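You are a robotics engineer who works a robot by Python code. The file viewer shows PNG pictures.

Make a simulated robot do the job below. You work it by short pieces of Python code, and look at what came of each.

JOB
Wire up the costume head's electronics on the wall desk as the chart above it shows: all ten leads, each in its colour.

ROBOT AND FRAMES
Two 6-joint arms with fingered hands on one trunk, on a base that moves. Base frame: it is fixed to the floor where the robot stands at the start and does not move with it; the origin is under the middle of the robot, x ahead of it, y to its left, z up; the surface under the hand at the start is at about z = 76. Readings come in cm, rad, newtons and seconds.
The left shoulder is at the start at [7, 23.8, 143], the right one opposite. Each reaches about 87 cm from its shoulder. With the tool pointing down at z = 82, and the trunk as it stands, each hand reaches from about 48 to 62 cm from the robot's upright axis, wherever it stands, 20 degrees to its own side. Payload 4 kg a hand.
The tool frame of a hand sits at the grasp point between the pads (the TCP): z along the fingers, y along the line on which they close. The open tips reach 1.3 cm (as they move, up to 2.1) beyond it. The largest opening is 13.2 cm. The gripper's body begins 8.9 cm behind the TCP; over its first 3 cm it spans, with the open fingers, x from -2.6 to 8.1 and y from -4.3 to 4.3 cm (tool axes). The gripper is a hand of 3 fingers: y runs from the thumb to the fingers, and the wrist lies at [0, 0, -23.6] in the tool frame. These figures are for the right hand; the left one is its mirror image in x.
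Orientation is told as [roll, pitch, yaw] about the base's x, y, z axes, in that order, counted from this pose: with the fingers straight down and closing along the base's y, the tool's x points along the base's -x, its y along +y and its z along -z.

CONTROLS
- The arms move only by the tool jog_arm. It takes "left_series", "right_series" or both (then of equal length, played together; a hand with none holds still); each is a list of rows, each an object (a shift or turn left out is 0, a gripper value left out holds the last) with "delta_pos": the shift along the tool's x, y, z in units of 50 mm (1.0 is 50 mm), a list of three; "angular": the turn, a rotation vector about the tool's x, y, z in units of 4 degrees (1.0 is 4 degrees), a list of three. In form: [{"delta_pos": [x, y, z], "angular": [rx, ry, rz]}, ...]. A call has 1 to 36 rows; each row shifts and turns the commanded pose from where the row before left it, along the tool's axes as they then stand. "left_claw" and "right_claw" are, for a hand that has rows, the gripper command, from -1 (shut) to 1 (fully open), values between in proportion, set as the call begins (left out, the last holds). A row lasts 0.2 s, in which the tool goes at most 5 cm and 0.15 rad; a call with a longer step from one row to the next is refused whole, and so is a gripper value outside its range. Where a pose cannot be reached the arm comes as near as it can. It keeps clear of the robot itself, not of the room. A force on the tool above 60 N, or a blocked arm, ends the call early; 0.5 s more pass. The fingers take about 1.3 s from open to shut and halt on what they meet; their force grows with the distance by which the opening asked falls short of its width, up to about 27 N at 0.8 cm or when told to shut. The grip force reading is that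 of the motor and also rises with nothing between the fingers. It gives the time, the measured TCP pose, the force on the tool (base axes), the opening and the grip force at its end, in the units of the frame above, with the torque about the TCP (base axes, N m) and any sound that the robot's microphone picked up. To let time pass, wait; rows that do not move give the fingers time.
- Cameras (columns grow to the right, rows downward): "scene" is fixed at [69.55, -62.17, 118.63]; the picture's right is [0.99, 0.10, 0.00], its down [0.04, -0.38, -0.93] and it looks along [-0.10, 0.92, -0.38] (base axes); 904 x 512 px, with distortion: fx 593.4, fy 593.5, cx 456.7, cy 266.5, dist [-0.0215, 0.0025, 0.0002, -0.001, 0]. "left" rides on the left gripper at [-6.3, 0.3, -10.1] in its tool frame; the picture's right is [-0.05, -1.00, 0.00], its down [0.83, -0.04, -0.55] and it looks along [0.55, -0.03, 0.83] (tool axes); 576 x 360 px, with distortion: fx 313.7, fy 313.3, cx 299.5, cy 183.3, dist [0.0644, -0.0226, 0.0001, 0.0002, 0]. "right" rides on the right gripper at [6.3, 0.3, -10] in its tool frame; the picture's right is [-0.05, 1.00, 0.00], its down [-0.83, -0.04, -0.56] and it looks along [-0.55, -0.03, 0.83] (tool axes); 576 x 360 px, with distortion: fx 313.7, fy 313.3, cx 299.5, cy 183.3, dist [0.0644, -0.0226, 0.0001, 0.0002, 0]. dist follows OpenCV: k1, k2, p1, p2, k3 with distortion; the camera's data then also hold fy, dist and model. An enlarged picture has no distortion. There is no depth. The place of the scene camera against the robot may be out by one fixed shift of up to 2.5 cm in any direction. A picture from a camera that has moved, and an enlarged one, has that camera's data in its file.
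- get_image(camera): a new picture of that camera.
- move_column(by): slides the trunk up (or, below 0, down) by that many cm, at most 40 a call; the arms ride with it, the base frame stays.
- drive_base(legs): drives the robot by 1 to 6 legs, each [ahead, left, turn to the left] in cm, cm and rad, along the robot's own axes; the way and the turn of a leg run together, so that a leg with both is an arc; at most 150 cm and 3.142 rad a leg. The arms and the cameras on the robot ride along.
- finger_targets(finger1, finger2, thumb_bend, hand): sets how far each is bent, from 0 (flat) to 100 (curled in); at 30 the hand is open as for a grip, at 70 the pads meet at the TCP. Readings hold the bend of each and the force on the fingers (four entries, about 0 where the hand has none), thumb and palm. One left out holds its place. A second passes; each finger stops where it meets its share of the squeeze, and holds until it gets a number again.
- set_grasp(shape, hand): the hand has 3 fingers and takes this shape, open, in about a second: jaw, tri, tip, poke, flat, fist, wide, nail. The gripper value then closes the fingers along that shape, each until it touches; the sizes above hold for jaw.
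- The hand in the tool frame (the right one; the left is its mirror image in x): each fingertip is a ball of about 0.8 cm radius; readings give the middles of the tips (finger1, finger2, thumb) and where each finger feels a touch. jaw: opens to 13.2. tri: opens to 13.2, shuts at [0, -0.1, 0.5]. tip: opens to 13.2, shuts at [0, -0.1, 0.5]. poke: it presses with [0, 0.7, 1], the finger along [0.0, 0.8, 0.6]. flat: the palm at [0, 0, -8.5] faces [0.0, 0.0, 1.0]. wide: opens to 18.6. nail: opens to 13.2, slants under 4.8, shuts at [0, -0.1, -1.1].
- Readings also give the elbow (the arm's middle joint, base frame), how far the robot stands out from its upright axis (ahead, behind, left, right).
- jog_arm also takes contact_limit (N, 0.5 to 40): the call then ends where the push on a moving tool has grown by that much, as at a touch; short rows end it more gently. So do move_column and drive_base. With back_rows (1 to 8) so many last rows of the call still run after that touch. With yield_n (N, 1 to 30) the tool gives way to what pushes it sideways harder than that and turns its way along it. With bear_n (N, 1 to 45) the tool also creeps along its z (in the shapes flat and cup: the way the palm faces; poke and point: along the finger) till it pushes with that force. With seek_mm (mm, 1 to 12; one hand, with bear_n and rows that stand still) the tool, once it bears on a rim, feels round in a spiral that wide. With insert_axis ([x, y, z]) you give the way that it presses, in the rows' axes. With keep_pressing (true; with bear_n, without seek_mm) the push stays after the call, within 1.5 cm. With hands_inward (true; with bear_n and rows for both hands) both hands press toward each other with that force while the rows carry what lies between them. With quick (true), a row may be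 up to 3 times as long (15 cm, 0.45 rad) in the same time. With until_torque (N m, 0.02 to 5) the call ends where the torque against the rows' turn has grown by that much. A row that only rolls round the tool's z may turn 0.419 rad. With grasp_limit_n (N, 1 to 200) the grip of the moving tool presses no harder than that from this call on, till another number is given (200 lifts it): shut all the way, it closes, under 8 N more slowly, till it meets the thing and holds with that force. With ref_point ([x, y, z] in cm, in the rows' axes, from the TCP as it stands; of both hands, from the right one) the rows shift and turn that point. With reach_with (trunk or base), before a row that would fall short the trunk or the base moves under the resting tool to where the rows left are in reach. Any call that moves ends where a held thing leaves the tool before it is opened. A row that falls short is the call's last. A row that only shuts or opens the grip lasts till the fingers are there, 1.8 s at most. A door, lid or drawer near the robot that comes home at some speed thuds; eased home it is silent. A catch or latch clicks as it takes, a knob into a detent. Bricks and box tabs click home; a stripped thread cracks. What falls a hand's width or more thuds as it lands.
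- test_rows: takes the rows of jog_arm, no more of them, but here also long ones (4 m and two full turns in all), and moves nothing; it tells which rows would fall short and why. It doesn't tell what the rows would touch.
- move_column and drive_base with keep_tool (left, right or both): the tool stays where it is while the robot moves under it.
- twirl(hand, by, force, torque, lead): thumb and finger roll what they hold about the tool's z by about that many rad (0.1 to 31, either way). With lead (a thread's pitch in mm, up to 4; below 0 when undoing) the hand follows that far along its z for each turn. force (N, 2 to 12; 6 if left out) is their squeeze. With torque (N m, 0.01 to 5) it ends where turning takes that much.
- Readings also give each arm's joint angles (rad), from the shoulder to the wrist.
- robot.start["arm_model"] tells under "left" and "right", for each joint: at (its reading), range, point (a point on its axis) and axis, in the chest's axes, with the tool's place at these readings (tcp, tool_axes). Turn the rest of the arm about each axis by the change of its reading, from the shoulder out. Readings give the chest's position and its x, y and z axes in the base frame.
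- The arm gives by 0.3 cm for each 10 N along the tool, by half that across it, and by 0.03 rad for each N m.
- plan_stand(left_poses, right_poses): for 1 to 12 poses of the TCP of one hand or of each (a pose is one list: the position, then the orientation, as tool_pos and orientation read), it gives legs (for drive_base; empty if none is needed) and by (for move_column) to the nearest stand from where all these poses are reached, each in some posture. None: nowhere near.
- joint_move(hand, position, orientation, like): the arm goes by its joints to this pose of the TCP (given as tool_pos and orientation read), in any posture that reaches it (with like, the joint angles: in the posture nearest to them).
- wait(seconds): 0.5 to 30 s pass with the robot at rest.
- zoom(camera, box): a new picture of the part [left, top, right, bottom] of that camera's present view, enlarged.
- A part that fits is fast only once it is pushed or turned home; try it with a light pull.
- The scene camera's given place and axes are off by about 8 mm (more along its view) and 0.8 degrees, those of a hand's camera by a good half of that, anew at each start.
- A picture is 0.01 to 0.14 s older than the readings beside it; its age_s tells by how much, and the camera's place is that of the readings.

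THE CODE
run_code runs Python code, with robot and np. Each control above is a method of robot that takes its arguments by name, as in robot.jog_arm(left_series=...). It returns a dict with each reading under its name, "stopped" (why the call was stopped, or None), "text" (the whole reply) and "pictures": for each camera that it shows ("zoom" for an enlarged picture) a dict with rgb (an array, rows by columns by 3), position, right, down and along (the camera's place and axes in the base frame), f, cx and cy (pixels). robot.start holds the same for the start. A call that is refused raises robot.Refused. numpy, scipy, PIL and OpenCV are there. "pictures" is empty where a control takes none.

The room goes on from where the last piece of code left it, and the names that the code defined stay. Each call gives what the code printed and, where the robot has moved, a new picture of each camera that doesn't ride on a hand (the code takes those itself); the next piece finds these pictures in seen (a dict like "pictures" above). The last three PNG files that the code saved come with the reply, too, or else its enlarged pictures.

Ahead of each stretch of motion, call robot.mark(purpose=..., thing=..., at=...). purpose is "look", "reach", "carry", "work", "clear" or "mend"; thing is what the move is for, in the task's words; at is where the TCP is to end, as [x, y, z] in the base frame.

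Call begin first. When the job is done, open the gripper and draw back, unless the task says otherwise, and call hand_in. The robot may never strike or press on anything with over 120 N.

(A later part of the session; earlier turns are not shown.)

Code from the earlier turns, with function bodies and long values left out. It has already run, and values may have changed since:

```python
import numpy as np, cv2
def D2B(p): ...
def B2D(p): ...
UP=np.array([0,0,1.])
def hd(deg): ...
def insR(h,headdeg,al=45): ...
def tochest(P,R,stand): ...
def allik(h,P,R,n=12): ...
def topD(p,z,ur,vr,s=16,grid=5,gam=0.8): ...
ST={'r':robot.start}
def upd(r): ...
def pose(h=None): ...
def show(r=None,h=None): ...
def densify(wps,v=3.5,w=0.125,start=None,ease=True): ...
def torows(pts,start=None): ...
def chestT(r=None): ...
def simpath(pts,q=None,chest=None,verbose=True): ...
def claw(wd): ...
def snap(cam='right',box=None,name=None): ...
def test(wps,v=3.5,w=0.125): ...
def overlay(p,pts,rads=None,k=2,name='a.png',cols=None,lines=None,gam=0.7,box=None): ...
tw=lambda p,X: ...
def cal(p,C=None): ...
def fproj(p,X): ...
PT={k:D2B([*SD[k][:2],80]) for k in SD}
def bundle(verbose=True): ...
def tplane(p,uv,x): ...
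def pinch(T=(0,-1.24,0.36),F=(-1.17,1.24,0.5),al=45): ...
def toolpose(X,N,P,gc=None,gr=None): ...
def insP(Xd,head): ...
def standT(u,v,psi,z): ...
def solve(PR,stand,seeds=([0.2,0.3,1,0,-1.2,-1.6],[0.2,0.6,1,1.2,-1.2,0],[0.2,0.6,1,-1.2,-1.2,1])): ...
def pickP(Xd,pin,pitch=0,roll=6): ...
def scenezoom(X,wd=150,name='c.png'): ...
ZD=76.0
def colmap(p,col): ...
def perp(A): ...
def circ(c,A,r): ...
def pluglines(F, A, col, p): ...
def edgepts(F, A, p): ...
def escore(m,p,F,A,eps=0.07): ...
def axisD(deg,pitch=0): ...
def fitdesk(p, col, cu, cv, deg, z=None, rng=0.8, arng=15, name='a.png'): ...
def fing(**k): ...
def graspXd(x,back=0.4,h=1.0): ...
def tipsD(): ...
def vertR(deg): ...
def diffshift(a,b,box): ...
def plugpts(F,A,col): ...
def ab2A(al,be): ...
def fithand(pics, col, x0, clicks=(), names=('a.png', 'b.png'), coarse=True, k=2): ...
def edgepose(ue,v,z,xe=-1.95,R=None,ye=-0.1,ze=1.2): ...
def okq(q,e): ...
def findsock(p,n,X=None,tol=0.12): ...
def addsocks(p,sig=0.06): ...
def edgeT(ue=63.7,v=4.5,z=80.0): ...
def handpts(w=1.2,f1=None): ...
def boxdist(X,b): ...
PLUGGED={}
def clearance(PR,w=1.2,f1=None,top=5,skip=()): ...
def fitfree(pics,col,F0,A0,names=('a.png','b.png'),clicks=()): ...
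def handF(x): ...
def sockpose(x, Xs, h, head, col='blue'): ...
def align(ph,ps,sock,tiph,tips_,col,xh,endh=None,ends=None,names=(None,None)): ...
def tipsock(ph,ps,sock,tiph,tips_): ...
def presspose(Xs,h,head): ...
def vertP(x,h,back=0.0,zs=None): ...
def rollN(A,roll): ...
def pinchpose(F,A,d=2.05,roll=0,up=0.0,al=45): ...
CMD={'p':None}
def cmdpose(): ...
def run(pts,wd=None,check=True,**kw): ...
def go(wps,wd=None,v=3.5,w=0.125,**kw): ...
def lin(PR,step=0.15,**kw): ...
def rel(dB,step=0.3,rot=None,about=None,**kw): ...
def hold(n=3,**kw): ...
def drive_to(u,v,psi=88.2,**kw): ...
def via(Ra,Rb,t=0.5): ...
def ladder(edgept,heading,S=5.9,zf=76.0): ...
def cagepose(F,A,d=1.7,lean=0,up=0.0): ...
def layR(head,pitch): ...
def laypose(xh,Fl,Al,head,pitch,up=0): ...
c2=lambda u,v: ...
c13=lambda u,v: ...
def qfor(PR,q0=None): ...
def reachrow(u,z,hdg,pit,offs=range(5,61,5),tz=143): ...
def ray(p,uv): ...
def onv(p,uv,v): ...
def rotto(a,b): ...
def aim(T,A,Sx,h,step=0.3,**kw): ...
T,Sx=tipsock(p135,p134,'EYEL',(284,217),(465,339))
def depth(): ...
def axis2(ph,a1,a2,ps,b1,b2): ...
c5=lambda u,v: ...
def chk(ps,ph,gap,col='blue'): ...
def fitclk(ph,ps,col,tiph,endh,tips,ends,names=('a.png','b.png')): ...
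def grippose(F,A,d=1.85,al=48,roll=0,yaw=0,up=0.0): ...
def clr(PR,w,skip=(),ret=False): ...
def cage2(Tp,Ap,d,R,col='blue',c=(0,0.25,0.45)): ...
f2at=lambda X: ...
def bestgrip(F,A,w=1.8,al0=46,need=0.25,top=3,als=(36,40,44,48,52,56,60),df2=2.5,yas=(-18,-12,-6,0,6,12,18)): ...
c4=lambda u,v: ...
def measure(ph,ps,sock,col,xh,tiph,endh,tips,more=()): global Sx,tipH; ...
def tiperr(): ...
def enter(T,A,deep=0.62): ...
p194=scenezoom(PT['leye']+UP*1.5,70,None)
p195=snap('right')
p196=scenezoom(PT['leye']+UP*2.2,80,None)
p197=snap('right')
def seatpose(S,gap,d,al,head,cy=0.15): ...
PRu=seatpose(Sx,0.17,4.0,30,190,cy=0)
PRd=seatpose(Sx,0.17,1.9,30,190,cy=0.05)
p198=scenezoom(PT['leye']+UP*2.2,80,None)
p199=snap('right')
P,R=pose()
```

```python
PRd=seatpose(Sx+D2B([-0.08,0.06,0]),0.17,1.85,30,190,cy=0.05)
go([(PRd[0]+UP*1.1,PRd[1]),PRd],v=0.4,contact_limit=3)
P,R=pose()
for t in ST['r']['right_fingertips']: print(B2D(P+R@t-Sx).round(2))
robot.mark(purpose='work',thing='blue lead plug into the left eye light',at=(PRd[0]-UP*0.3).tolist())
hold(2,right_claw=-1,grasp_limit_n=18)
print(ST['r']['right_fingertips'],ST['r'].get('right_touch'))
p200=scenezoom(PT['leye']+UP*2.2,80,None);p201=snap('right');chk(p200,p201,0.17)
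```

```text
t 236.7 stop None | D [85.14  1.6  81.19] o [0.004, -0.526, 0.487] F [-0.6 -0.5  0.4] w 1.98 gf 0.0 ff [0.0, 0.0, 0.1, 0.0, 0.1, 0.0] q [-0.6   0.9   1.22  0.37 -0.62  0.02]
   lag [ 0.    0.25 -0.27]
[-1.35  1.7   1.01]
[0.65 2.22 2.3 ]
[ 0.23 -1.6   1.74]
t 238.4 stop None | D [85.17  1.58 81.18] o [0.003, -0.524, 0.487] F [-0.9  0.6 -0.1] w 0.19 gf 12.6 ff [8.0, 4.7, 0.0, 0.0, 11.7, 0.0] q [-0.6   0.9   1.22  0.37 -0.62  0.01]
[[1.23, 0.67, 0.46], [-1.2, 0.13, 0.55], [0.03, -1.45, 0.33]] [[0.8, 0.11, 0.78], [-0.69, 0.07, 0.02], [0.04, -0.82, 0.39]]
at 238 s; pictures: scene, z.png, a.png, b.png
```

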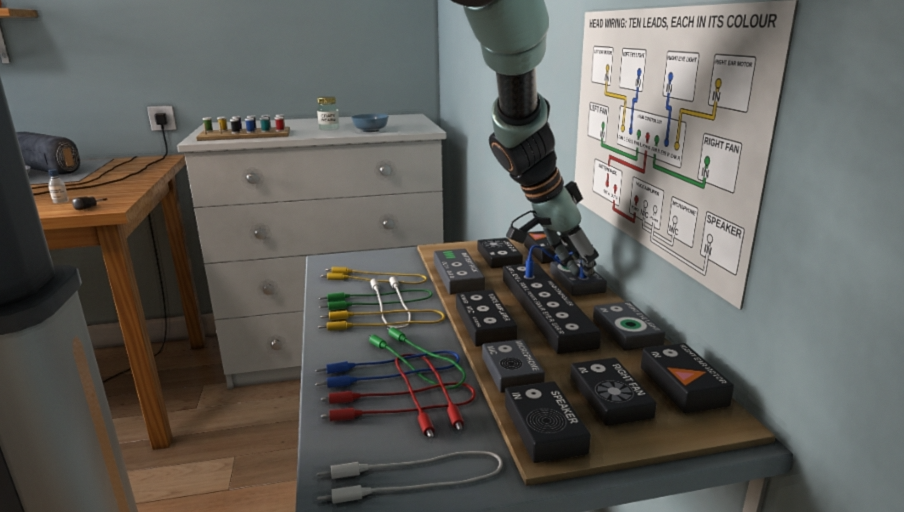

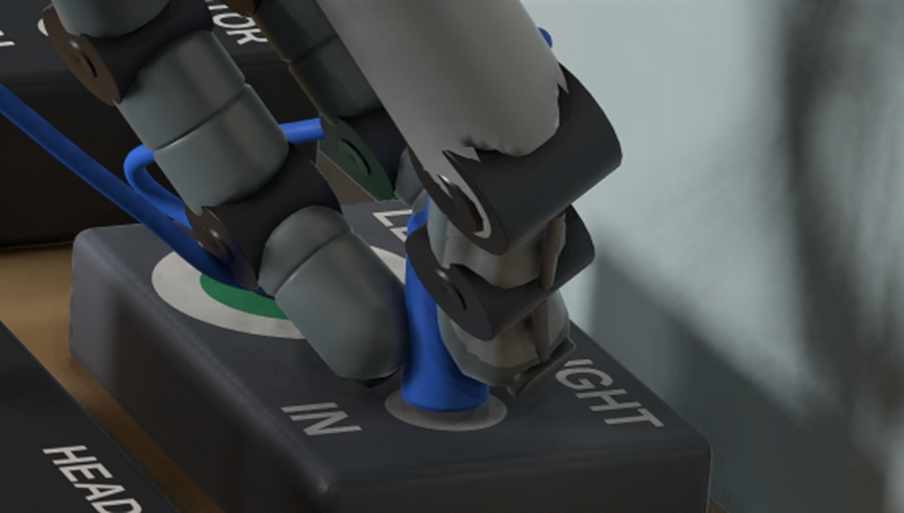

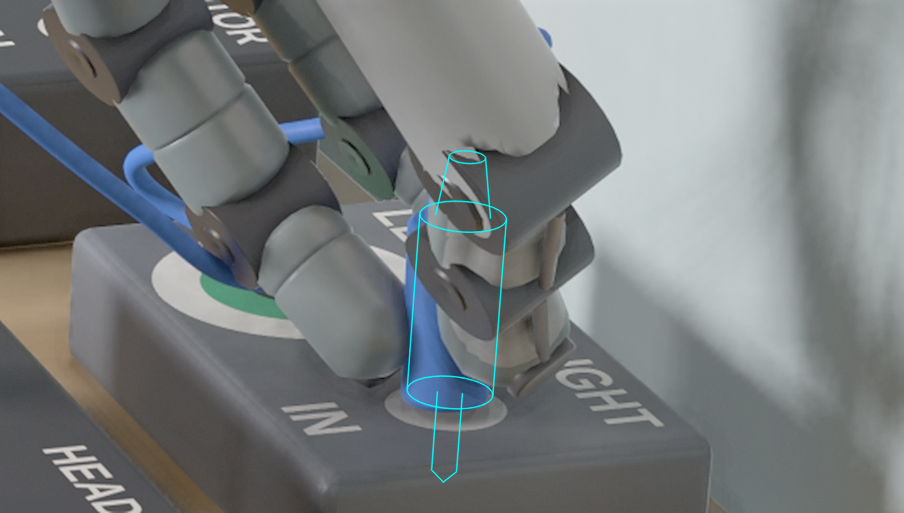

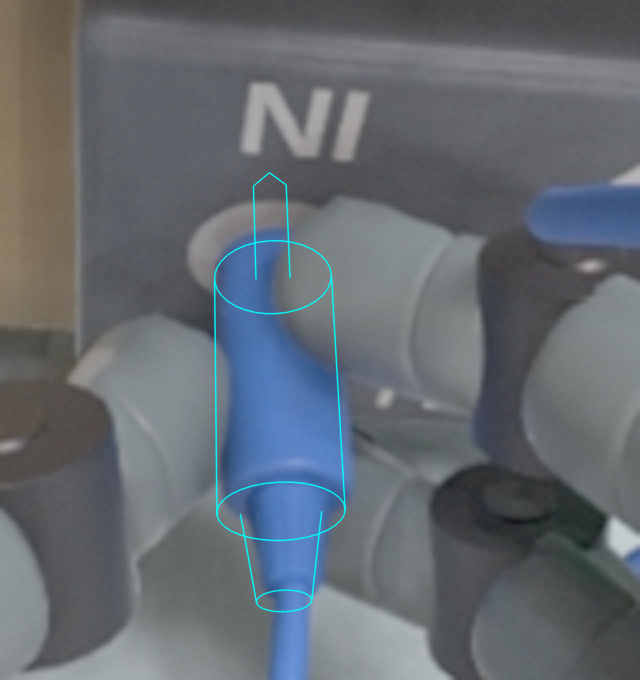

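```python
hold(1,right_claw=claw(1.3))
rel(UP*0.55+D2B([0.05,-0.25,0]),step=0.3)
hold(2,right_claw=-1,grasp_limit_n=18)
P,R=pose()
for t in ST['r']['right_fingertips']: print(B2D(P+R@t-Sx).round(2))
z0=P[2]
rel(-UP*0.45+D2B([0.22,-0.05,0]),step=0.15,contact_limit=16);print(pose()[0][2]-z0)
p202=scenezoom(PT['leye']+UP*2.2,80,None);p203=snap('right');chk(p202,p203,0.0)
```

```text
t 239.7 stop None | D [85.21  1.72 81.22] o [0.003, -0.526, 0.487] F [-0.1  0.3  0.1] w 1.44 gf 0.0 ff [0.0, 0.0, 0.1, 0.0, 0.3, 0.0] q [-0.6   0.9   1.22  0.37 -0.63  0.02]
t 240.6 stop None | D [85.11  1.29 81.83] o [0.003, -0.526, 0.487] F [-0.2  0.2  0.9] w 1.32 gf 0.1 ff [0.0, 0.1, 0.1, 0.1, 0.1, 0.1] q [-0.63  0.93  1.25  0.38 -0.63  0.04]
   lag [-0.07  0.19 -0.18]
t 241.9 stop None | D [85.22  1.41 81.77] o [0.003, -0.526, 0.487] F [0.4 0.8 0.3] w 0.55 gf 12.2 ff [3.6, 1.9, 0.0, 0.0, 5.5, 0.0] q [-0.63  0.93  1.24  0.38 -0.63  0.04]
[-1.11  0.8   1.72]
[0.85 0.71 3.03]
[ 0.16 -1.2   2.32]
t 243.2 stop None | D [85.29  1.21 81.67] o [0.005, -0.525, 0.49] F [-1.9  0.1  6.2] w 0.54 gf 18.3 ff [13.0, 6.3, 0.1, 0.1, 16.8, 0.1] q [-0.61  0.92  1.23  0.38 -0.62  0.02]
   lag [-0.12  0.17  0.11]
-0.09999999999999432
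at 243 s; pictures: scene, z.png, a.png, b.png
```

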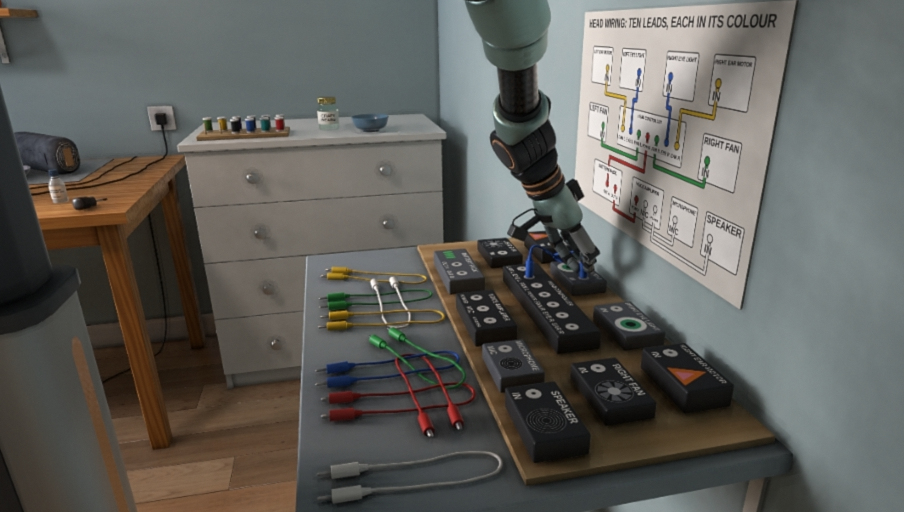

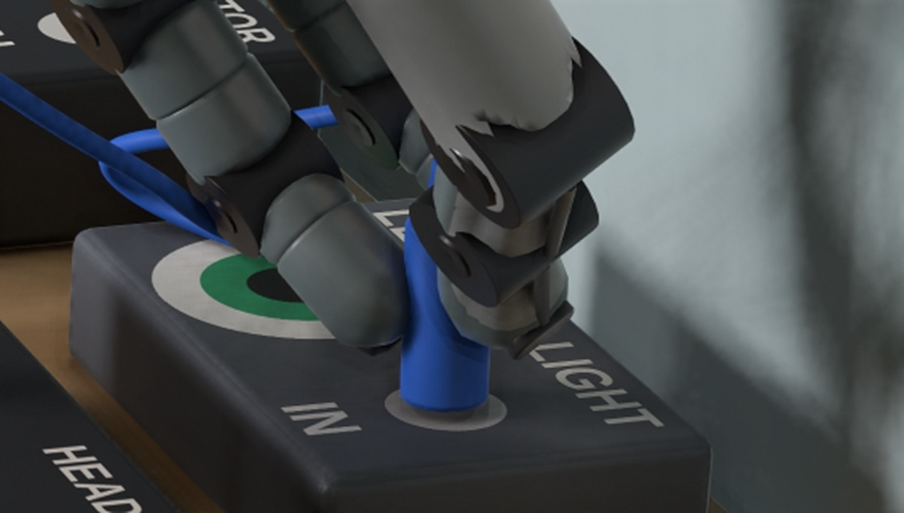

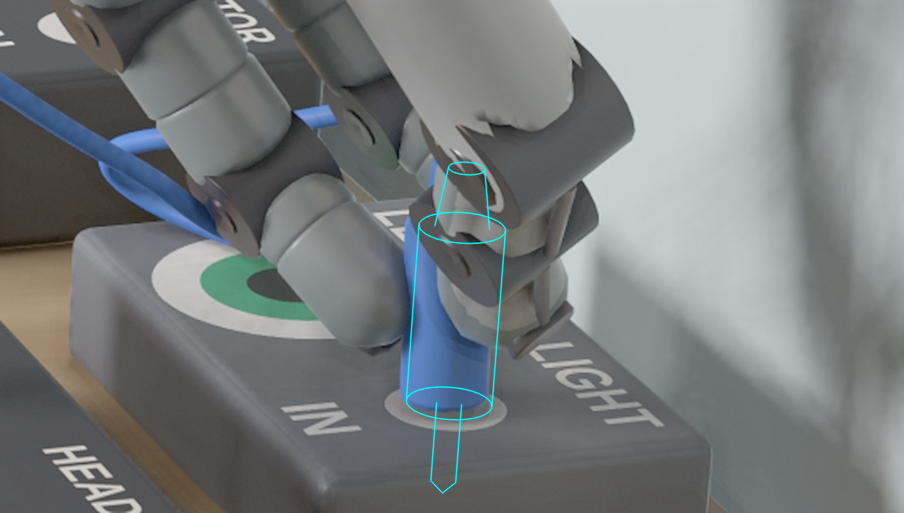

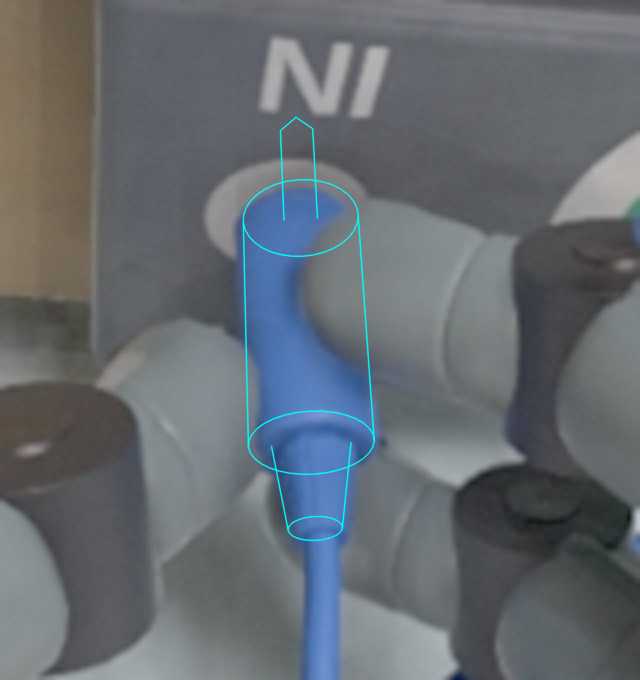

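```python
rel(-UP*0.4+D2B([0.2,-0.05,0]),step=0.15,contact_limit=14);print(pose()[0][2]-z0)
p204=scenezoom(PT['leye']+UP*2.2,80,None);p205=snap('right');chk(p204,p205,0.0)
```

```text
t 244.2 stop None | D [85.34  1.26 81.67] o [0.008, -0.523, 0.487] F [-4.4  0.6  9.8] w 0.55 gf 17.8 ff [15.5, 6.5, 0.0, 0.0, 16.9, 0.0] q [-0.6   0.91  1.21  0.39 -0.61  0.01]
   lag [-0.27  0.26  0.51]
-0.09999999999999432
at 244 s; pictures: scene, z.png, a.png, b.png
```

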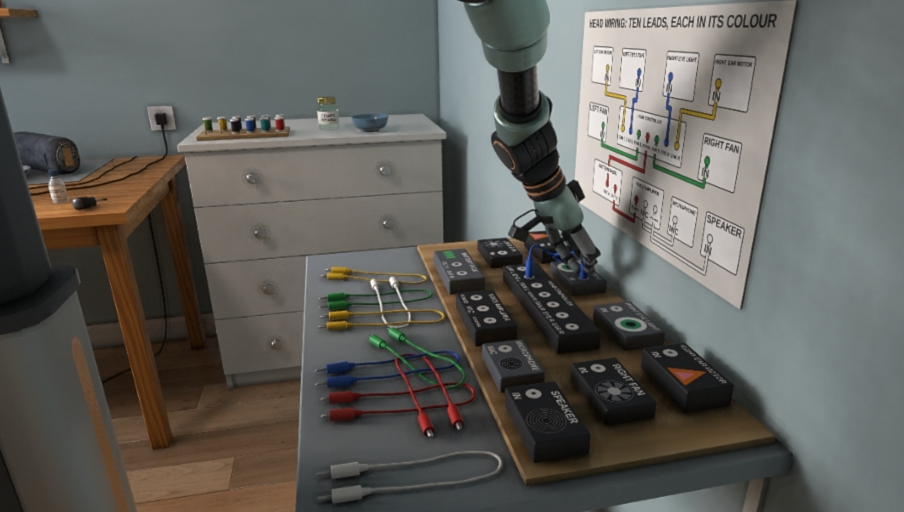

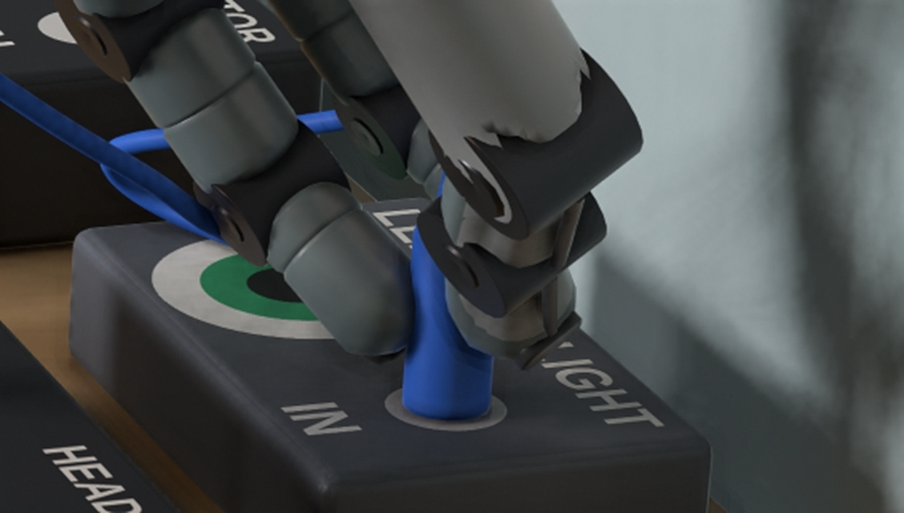

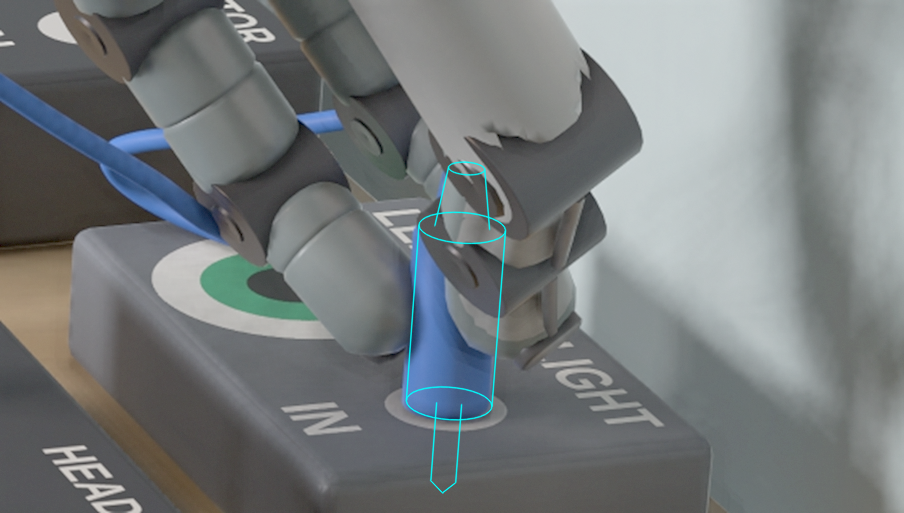

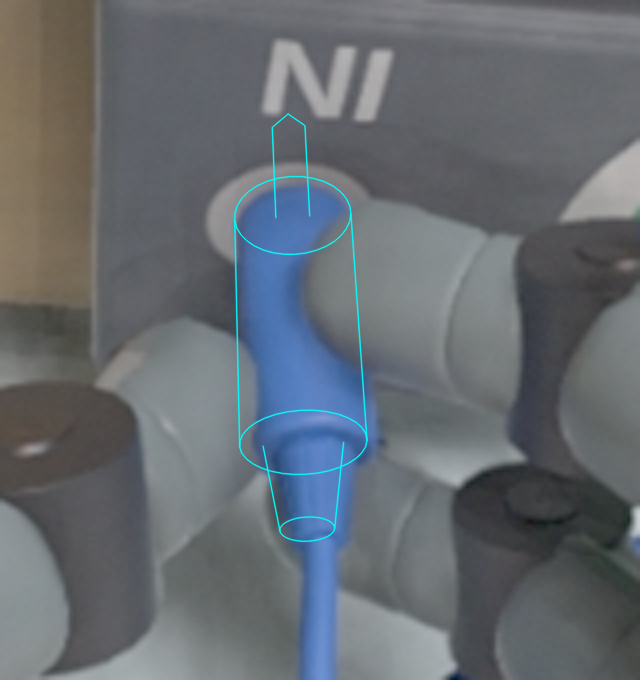

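```python
rel(-UP*0.35,step=0.18,contact_limit=12)
p206=scenezoom(PT['leye']+UP*2.2,80,'c.png')
def pulltest(lat=np.zeros(3),target=-3.0):
    for i in range(3):
        Fz=ST['r']['right_force'][2]
        if i and Fz<target+1.2: break
        r=rel(UP*min((Fz-target)*0.055,1.1)+(lat if i==0 else 0),step=0.35,**(dict(wd=0,grasp_limit_n=8) if i==0 else {}))
pulltest(D2B([-0.35,0.1,0]))
p207=scenezoom(PT['leye']+UP*2.2,80,None);p208=snap('right');chk(p207,p208,0.0)
```

```text
t 244.9 stop None | D [85.48  1.31 81.45] o [0.007, -0.527, 0.49] F [-3.4 -0.4 16.8] w 0.56 gf 17.7 ff [16.1, 6.8, 0.0, 0.0, 18.8, 0.1] q [-0.59  0.9   1.2   0.39 -0.61 -0.01]
   lag [-0.13  0.31  0.64]
t 246.7 stop None | D [85.23  1.34 81.74] o [0.004, -0.522, 0.489] F [-0.6 -1.2  0.5] w 0.36 gf 5.4 ff [5.1, 2.8, 0.0, 0.0, 4.5, 0.0] q [-0.62  0.93  1.24  0.38 -0.63  0.04]
   lag [-0.02  0.24 -0.16]
t 248.0 stop None | D [85.3   1.37 81.94] o [0.004, -0.523, 0.489] F [-0.8 -0.5  0. ] w 0.36 gf 5.4 ff [4.3, 1.3, 0.1, 0.1, 3.8, 0.0] q [-0.64  0.93  1.25  0.38 -0.63  0.05]
   lag [ 0.04  0.27 -0.15]
t 248.7 stop None | D [85.46  1.33 82.18] o [0.004, -0.523, 0.489] F [-0.3  0.2 -4. ] w 0.36 gf 7.7 ff [3.5, 0.9, 0.0, 0.1, 3.2, 0.1] q [-0.65  0.95  1.26  0.38 -0.63  0.07]
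   lag [ 0.21  0.23 -0.08]
at 249 s; pictures: scene, z.png, a.png, b.png
```

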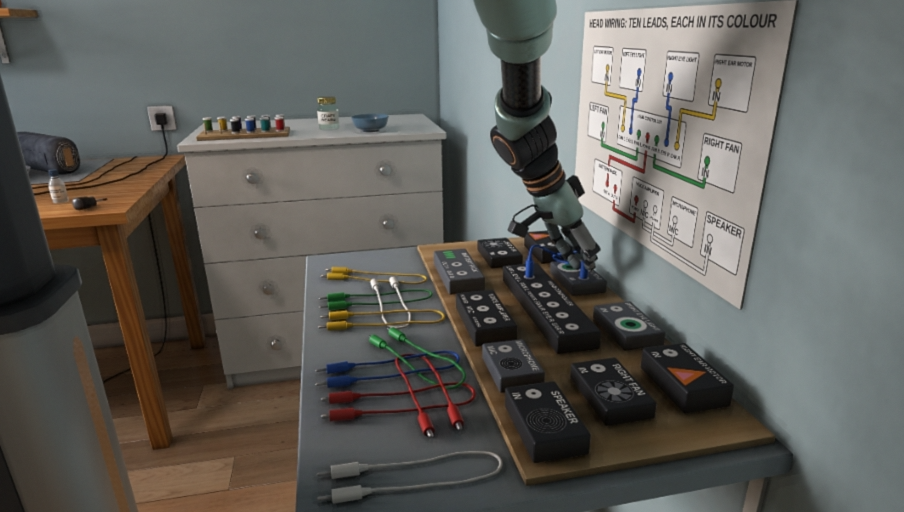

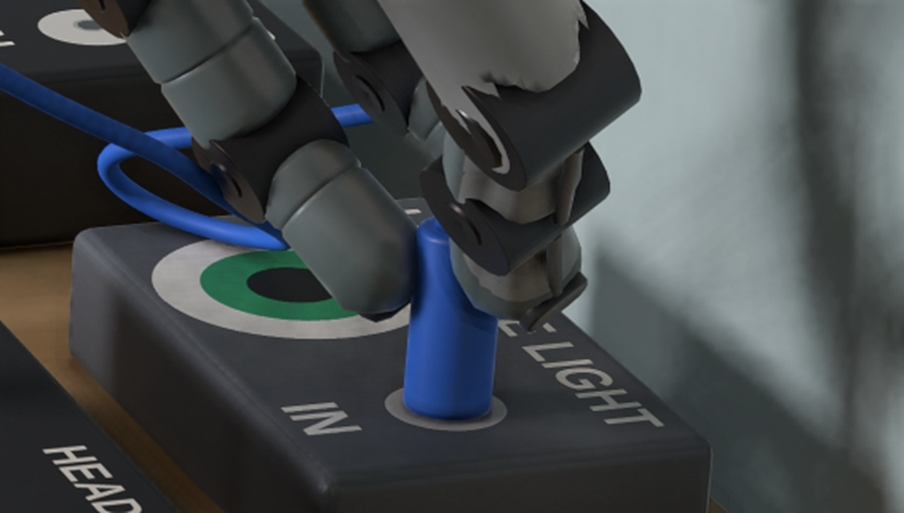

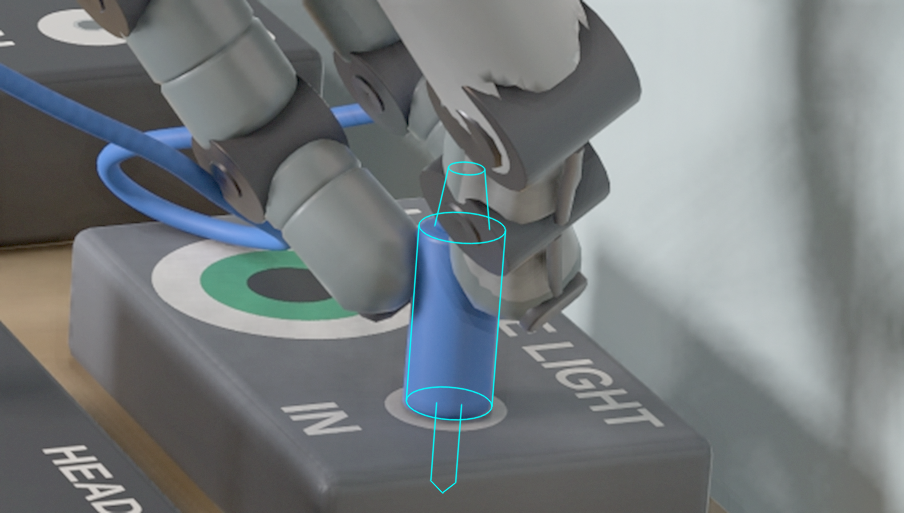

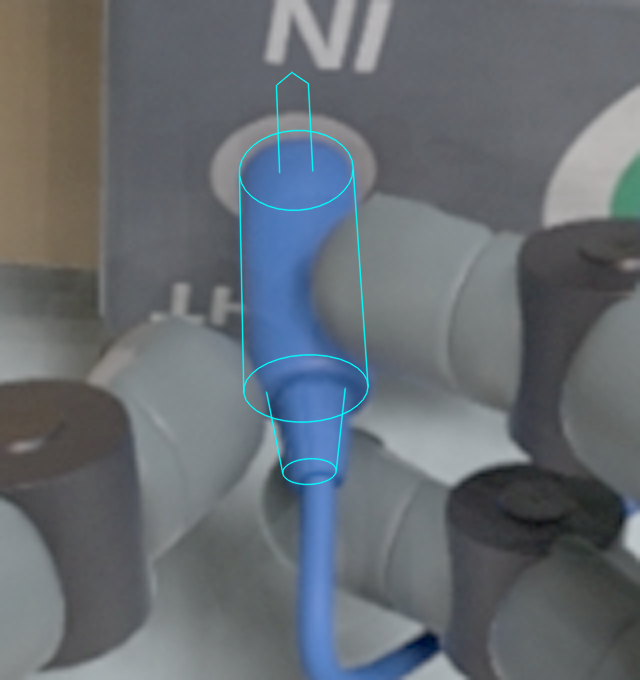

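```python
PLUGGED['leye']='blue'
robot.mark(purpose='clear',thing='blue lead plug in the left eye light',at=(pose()[0]-pose()[1][:,2]*5).tolist())
rel(-UP*0.1,step=0.05,wd=1.6)
p209=scenezoom(D2B([53,16,76.6]),160,'b.png')
x1=fitdesk(p209,'yellow',46.8,17.9,180,name=None);x2=fitdesk(p209,'yellow',47,21,180,name=None)
q=cal(p209);overlay(q,[],lines=sum([pluglines(D2B([x[0],x[1],76.6])+axisD(x[2])*1.35,axisD(x[2]),'yellow',q) for x in (x1,x2)],[]),name='a.png',k=1.3)
for x in (x1,x2): print(qfor(vertP(x,1.0)),qfor(vertP(x,9.0)))
```

```text
t 250.5 stop None | D [85.32  1.29 82.19] o [0.004, -0.523, 0.489] F [0.3 0.  0.4] w 1.83 gf 0.1 ff [0.1, 0.0, 0.0, 0.1, 0.0, 0.1] q [-0.63  0.94  1.25  0.39 -0.63  0.05]
   lag [0.07 0.19 0.03]
plug centre [ 46.53  17.81 161.08] score 0.41
plug centre [ 47.34  20.45 161.99] score 0.42
(array([-0.15193971,  0.21621588,  1.47534495,  0.21847655, -1.32704326,
        0.27970486]), np.float64(0.0003906618901267503), np.float64(0.6176458805662831)) (array([-0.20762704,  0.28934589,  1.77610793,  0.28124328, -1.56170378,
        0.35858572]), np.float64(0.0005808014356407061), np.float64(0.44542621965529894))
(array([-0.0662984 ,  0.22011499,  1.38757002,  0.22456925, -1.32713505,
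        0.24392722]), np.float64(0.0005309221506706309), np.float64(0.6215449858472895)) (array([-0.12213918,  0.28886919,  1.69296034,  0.28490014, -1.56727982,
        0.31924365]), np.float64(0.0003446156575790933), np.float64(0.43985018104537277))
at 250 s; pictures: scene, b.png, a.png
```

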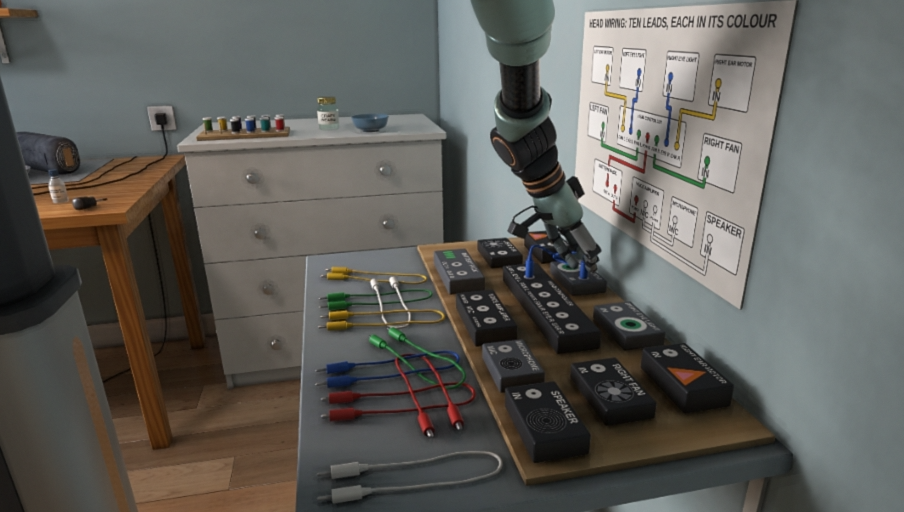

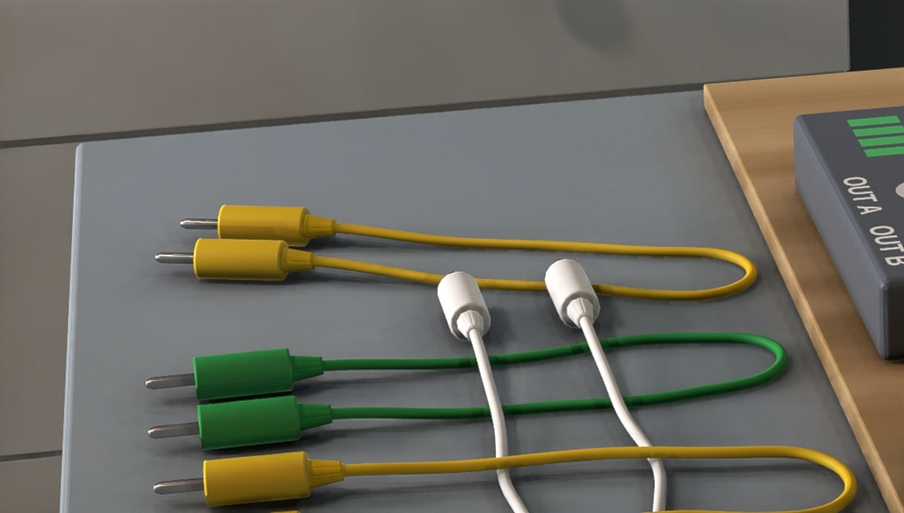

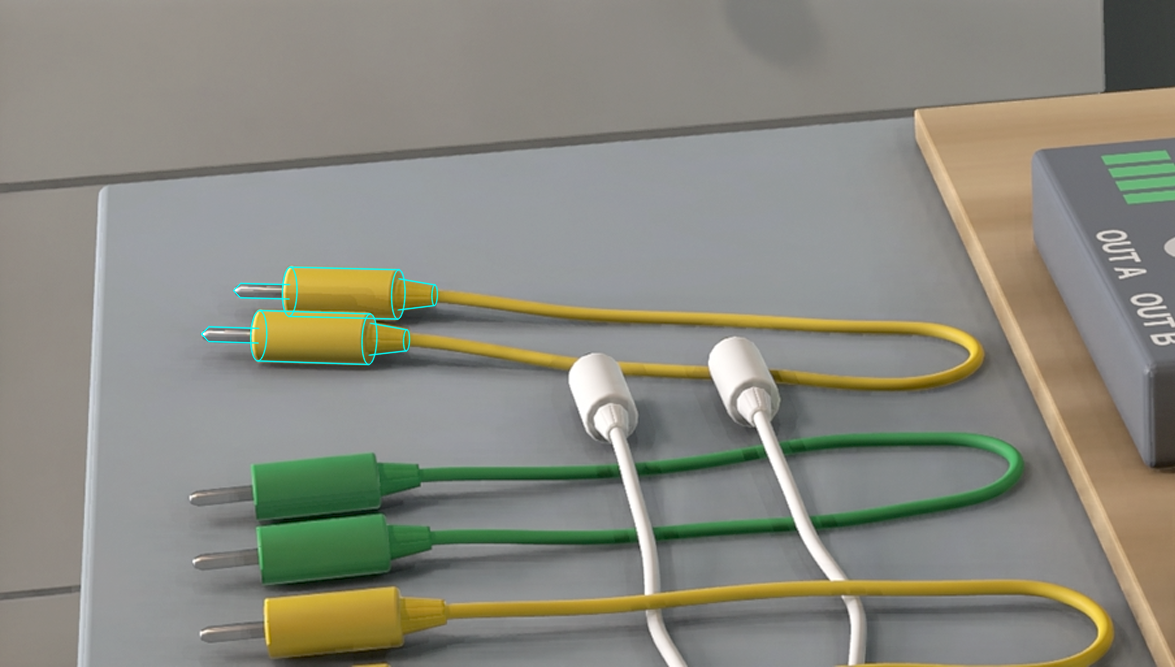

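```python
def tryg(wps,v=3.0,**kw):
    pts=densify(wps,v,kw.get('w',0.125),start=cmdpose());q,e,mm,dq=simpath(pts);c=[clr(p,1.8,ret=True) for p in pts[2:-1]]
    if c: print('min clr',min(c,key=lambda a:a[0]))
    if e>0.2 or dq>0.5 or mm.min()<0.02: raise RuntimeError('path')
    return go(wps,v=v,**kw)
P,R=cmdpose();Rm=layR(180,42);xp=x2.copy()
robot.mark(purpose='reach',thing='yellow lead plug',at=vertP(xp,1.0)[0].tolist())
tryg([(P+UP*2.2+D2B([-0.5,-0.1,0]),R),(P+UP*6+D2B([-2.5,-0.8,0]),via(R,Rm,0.6)),(D2B([73,3,91]),Rm),(D2B([58,14,87]),via(Rm,vertR(162),0.7)),vertP(xp,5.5,back=1.5),vertP(xp,3.3,back=0.5)],wd=1.5,v=3.2)
p210=snap('right');p211=scenezoom(pose()[0]-UP*2,110,'c.png')
F0=D2B([xp[0],xp[1],76.6])+axisD(xp[2])*1.35
xp=fitdesk(p210,'yellow',xp[0],xp[1],xp[2],rng=0.5,arng=7.5)
```

```text
sim n 18 err 0.01 marg [0.23 0.65 0.56 2.47 0.49 2.31] maxdq 0.32 min|q5| 0.66 qend [-0.09  0.25  1.48  0.25 -1.4   0.26]
min clr (np.float64(3.430111276695965), ('thnail', 'desk'))
t 255.2 stop None | D [48.   20.86 79.5 ] o [0.005, -0.006, -0.003] F [ 0.3 -0.2 -0.3] w 1.46 gf 0.1 ff [0.0, 0.0, 0.1, 0.0, 0.1, 0.0] q [-0.09  0.26  1.48  0.25 -1.39  0.26]
   lag [ 0.17  0.53 -0.27]
plug centre [ 47.34  20.37 162.19] score 0.52
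at 255 s; pictures: scene, c.png, a.png
```

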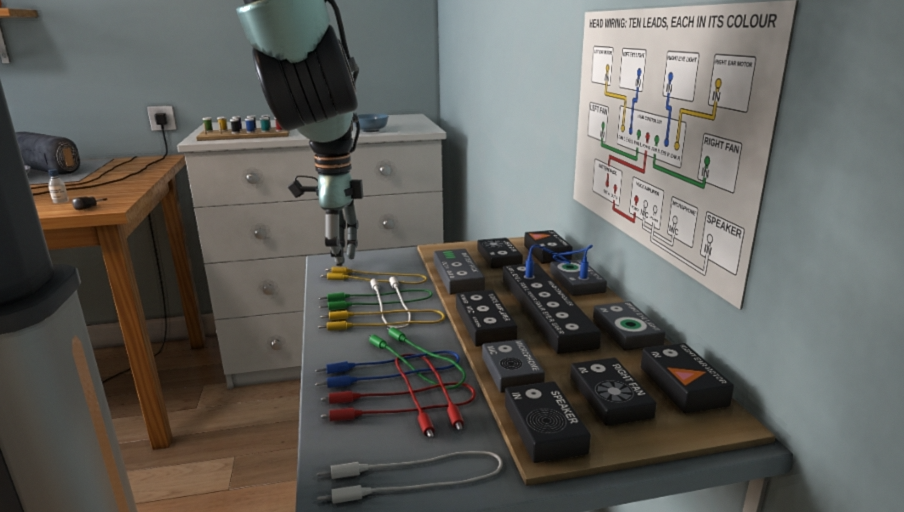

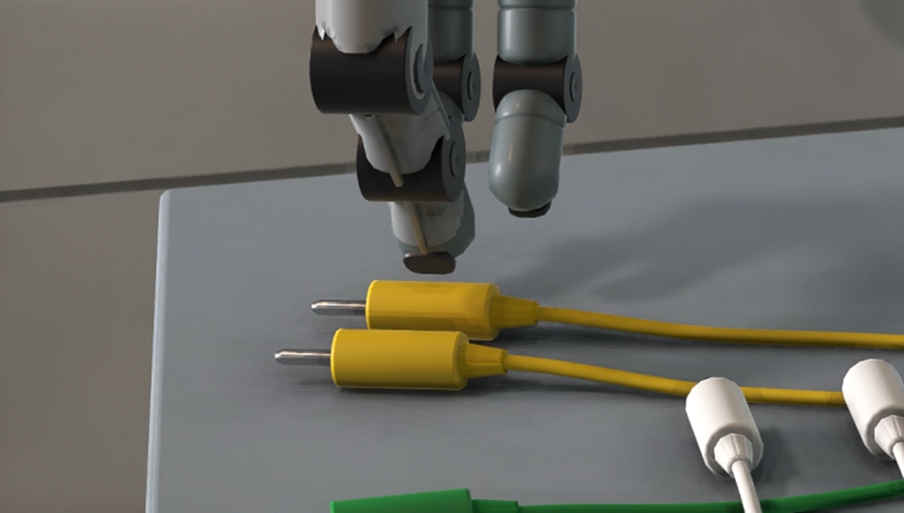

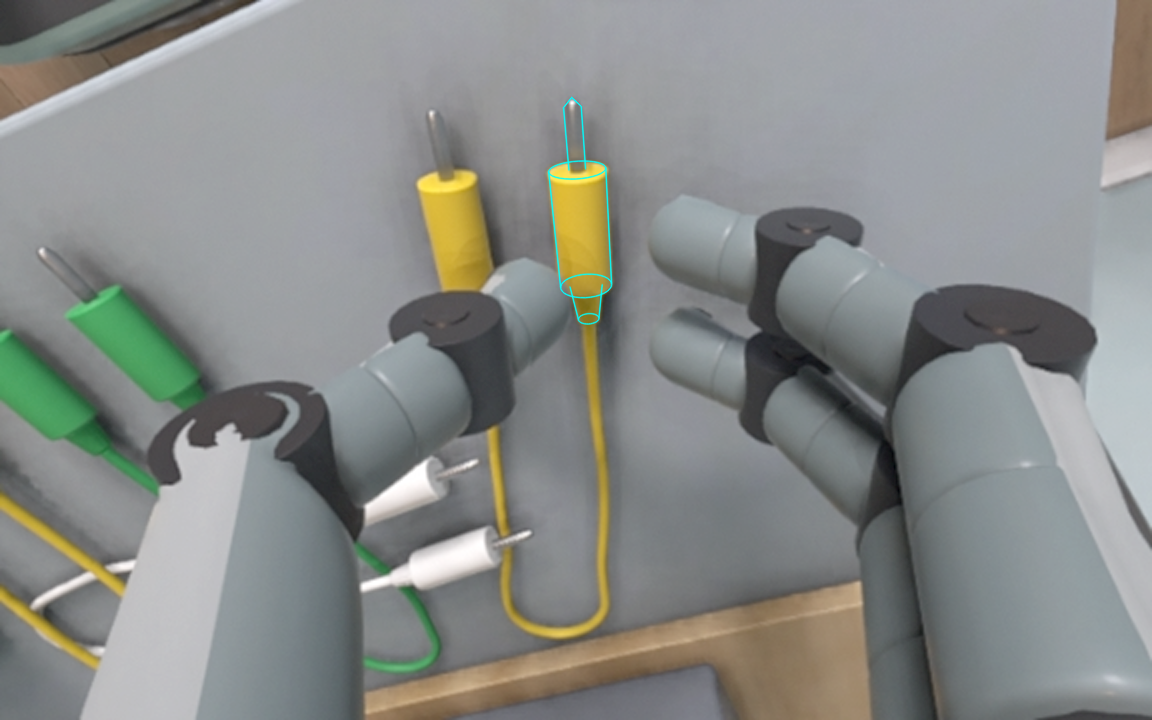

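```python
_run0=run
def run(pts,wd=None,check=True,**kw):
    r=_run0(pts,wd,check,**kw)
    if CMD['p'] is not None and np.linalg.norm(r['right_force'])<2.0:
        Pc,Rc=CMD['p'];Pm,Rm_=pose();CMD['p']=(Pc+0.55*(Pm-Pc),via(Rc,Rm_,0.5))
    return r
def sync(k=0.8):
    Pc,Rc=cmdpose();Pm,Rm_=pose();CMD['p']=(Pc+k*(Pm-Pc),via(Rc,Rm_,k))
sync(0.8)
def pickflat(xp,zs=None,back=0.0):
    go([vertP(xp,2.2,back,zs)],v=0.8)
    lin(vertP(xp,0.75,back,zs),step=0.35,contact_limit=4)
    P,R=pose();c=D2B([xp[0],xp[1],(zs or ZD)+0.6]);print('plug in tool',(R.T@(c-P)).round(2))
    hold(2,bear_n=3)
    hold(1,right_claw=-1,grasp_limit_n=5,bear_n=3)
    print(ST['r']['right_fingertips'],ST['r'].get('right_touch'))
pickflat(xp)
robot.mark(purpose='carry',thing='yellow lead plug',at=D2B([61,17,78.5]).tolist())
rel(UP*3.0,step=0.8)
p212=snap('right');p213=scenezoom(pose()[0],110,'c.png')
xh=fithand([p212,p213],'yellow',[0,0,0.85,90,0])
```

```text
t 255.9 stop None | D [47.42 20.33 78.63] o [0.002, 0.002, 0.005] F [-0.2  0.4  0.5] w 1.46 gf 0.0 ff [0.0, 0.1, 0.0, 0.1, 0.1, 0.1] q [-0.1   0.24  1.46  0.25 -1.36  0.25]
   lag [ 0.08 -0.07 -0.04]
t 257.6 stop stopped in row 5 (right hand): the force on the tool changed by as much as was asked; the commanded pose now lies on the row's line, as far along as the tool got | D [47.23 20.34 77.38] o [0.002, 0.002, 0.005] F [-0.3 -0.1  1.4] w 1.52 gf 0.1 ff [0.9, 0.0, 0.0, 0.1, 0.3, 0.0] q [-0.08  0.23  1.4   0.24 -1.32  0.24]
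plug in tool [-0.1   0.06  0.78]
t 258.4 stop None | D [47.23 20.3  77.36] o [0.004, 0.002, 0.005] F [-0.2  0.3  3.6] w 1.55 gf 0.0 ff [1.4, 0.2, 0.0, 0.0, 2.3, 0.0] q [-0.08  0.23  1.4   0.24 -1.32  0.24]
t 259.1 stop None | D [47.32 20.35 77.5 ] o [0.004, 0.002, 0.005] F [-0.7  0.5  2.7] w 0.72 gf 5.5 ff [1.3, 1.4, 0.0, 0.0, 3.3, 0.0] q [-0.08  0.23  1.4   0.24 -1.32  0.24]
[[1.21, 1.03, 0.64], [-1.18, 1.07, 0.57], [0.0, -1.54, 0.46]] [[1.13, 0.45, 0.9], [-1.18, 0.56, 0.9], [-0.01, -1.19, 1.04]]
t 260.4 stop None | D [47.4  20.43 80.37] o [0.002, 0.002, 0.005] F [-0.3  0.4  0.6] w 0.63 gf 5.0 ff [2.2, 2.3, 0.0, 0.1, 4.1, 0.0] q [-0.11  0.26  1.53  0.26 -1.41  0.27]
   lag [ 0.09  0.08 -0.13]
in hand [ 1.000e-02 -6.000e-02  8.600e-01  9.123e+01 -6.100e-01] score [np.float64(0.38), np.float64(0.33)] click 0.0
   tip s 1.23 dist 1.32 [ 0.01  1.3  -0.24]
   tip s -1.20 dist 1.17 [ 0.01  1.12 -0.32]
   tip s -0.03 dist 1.34 [-0.02 -1.24 -0.52]
at 260 s; pictures: scene, c.png, a.png, b.png
```

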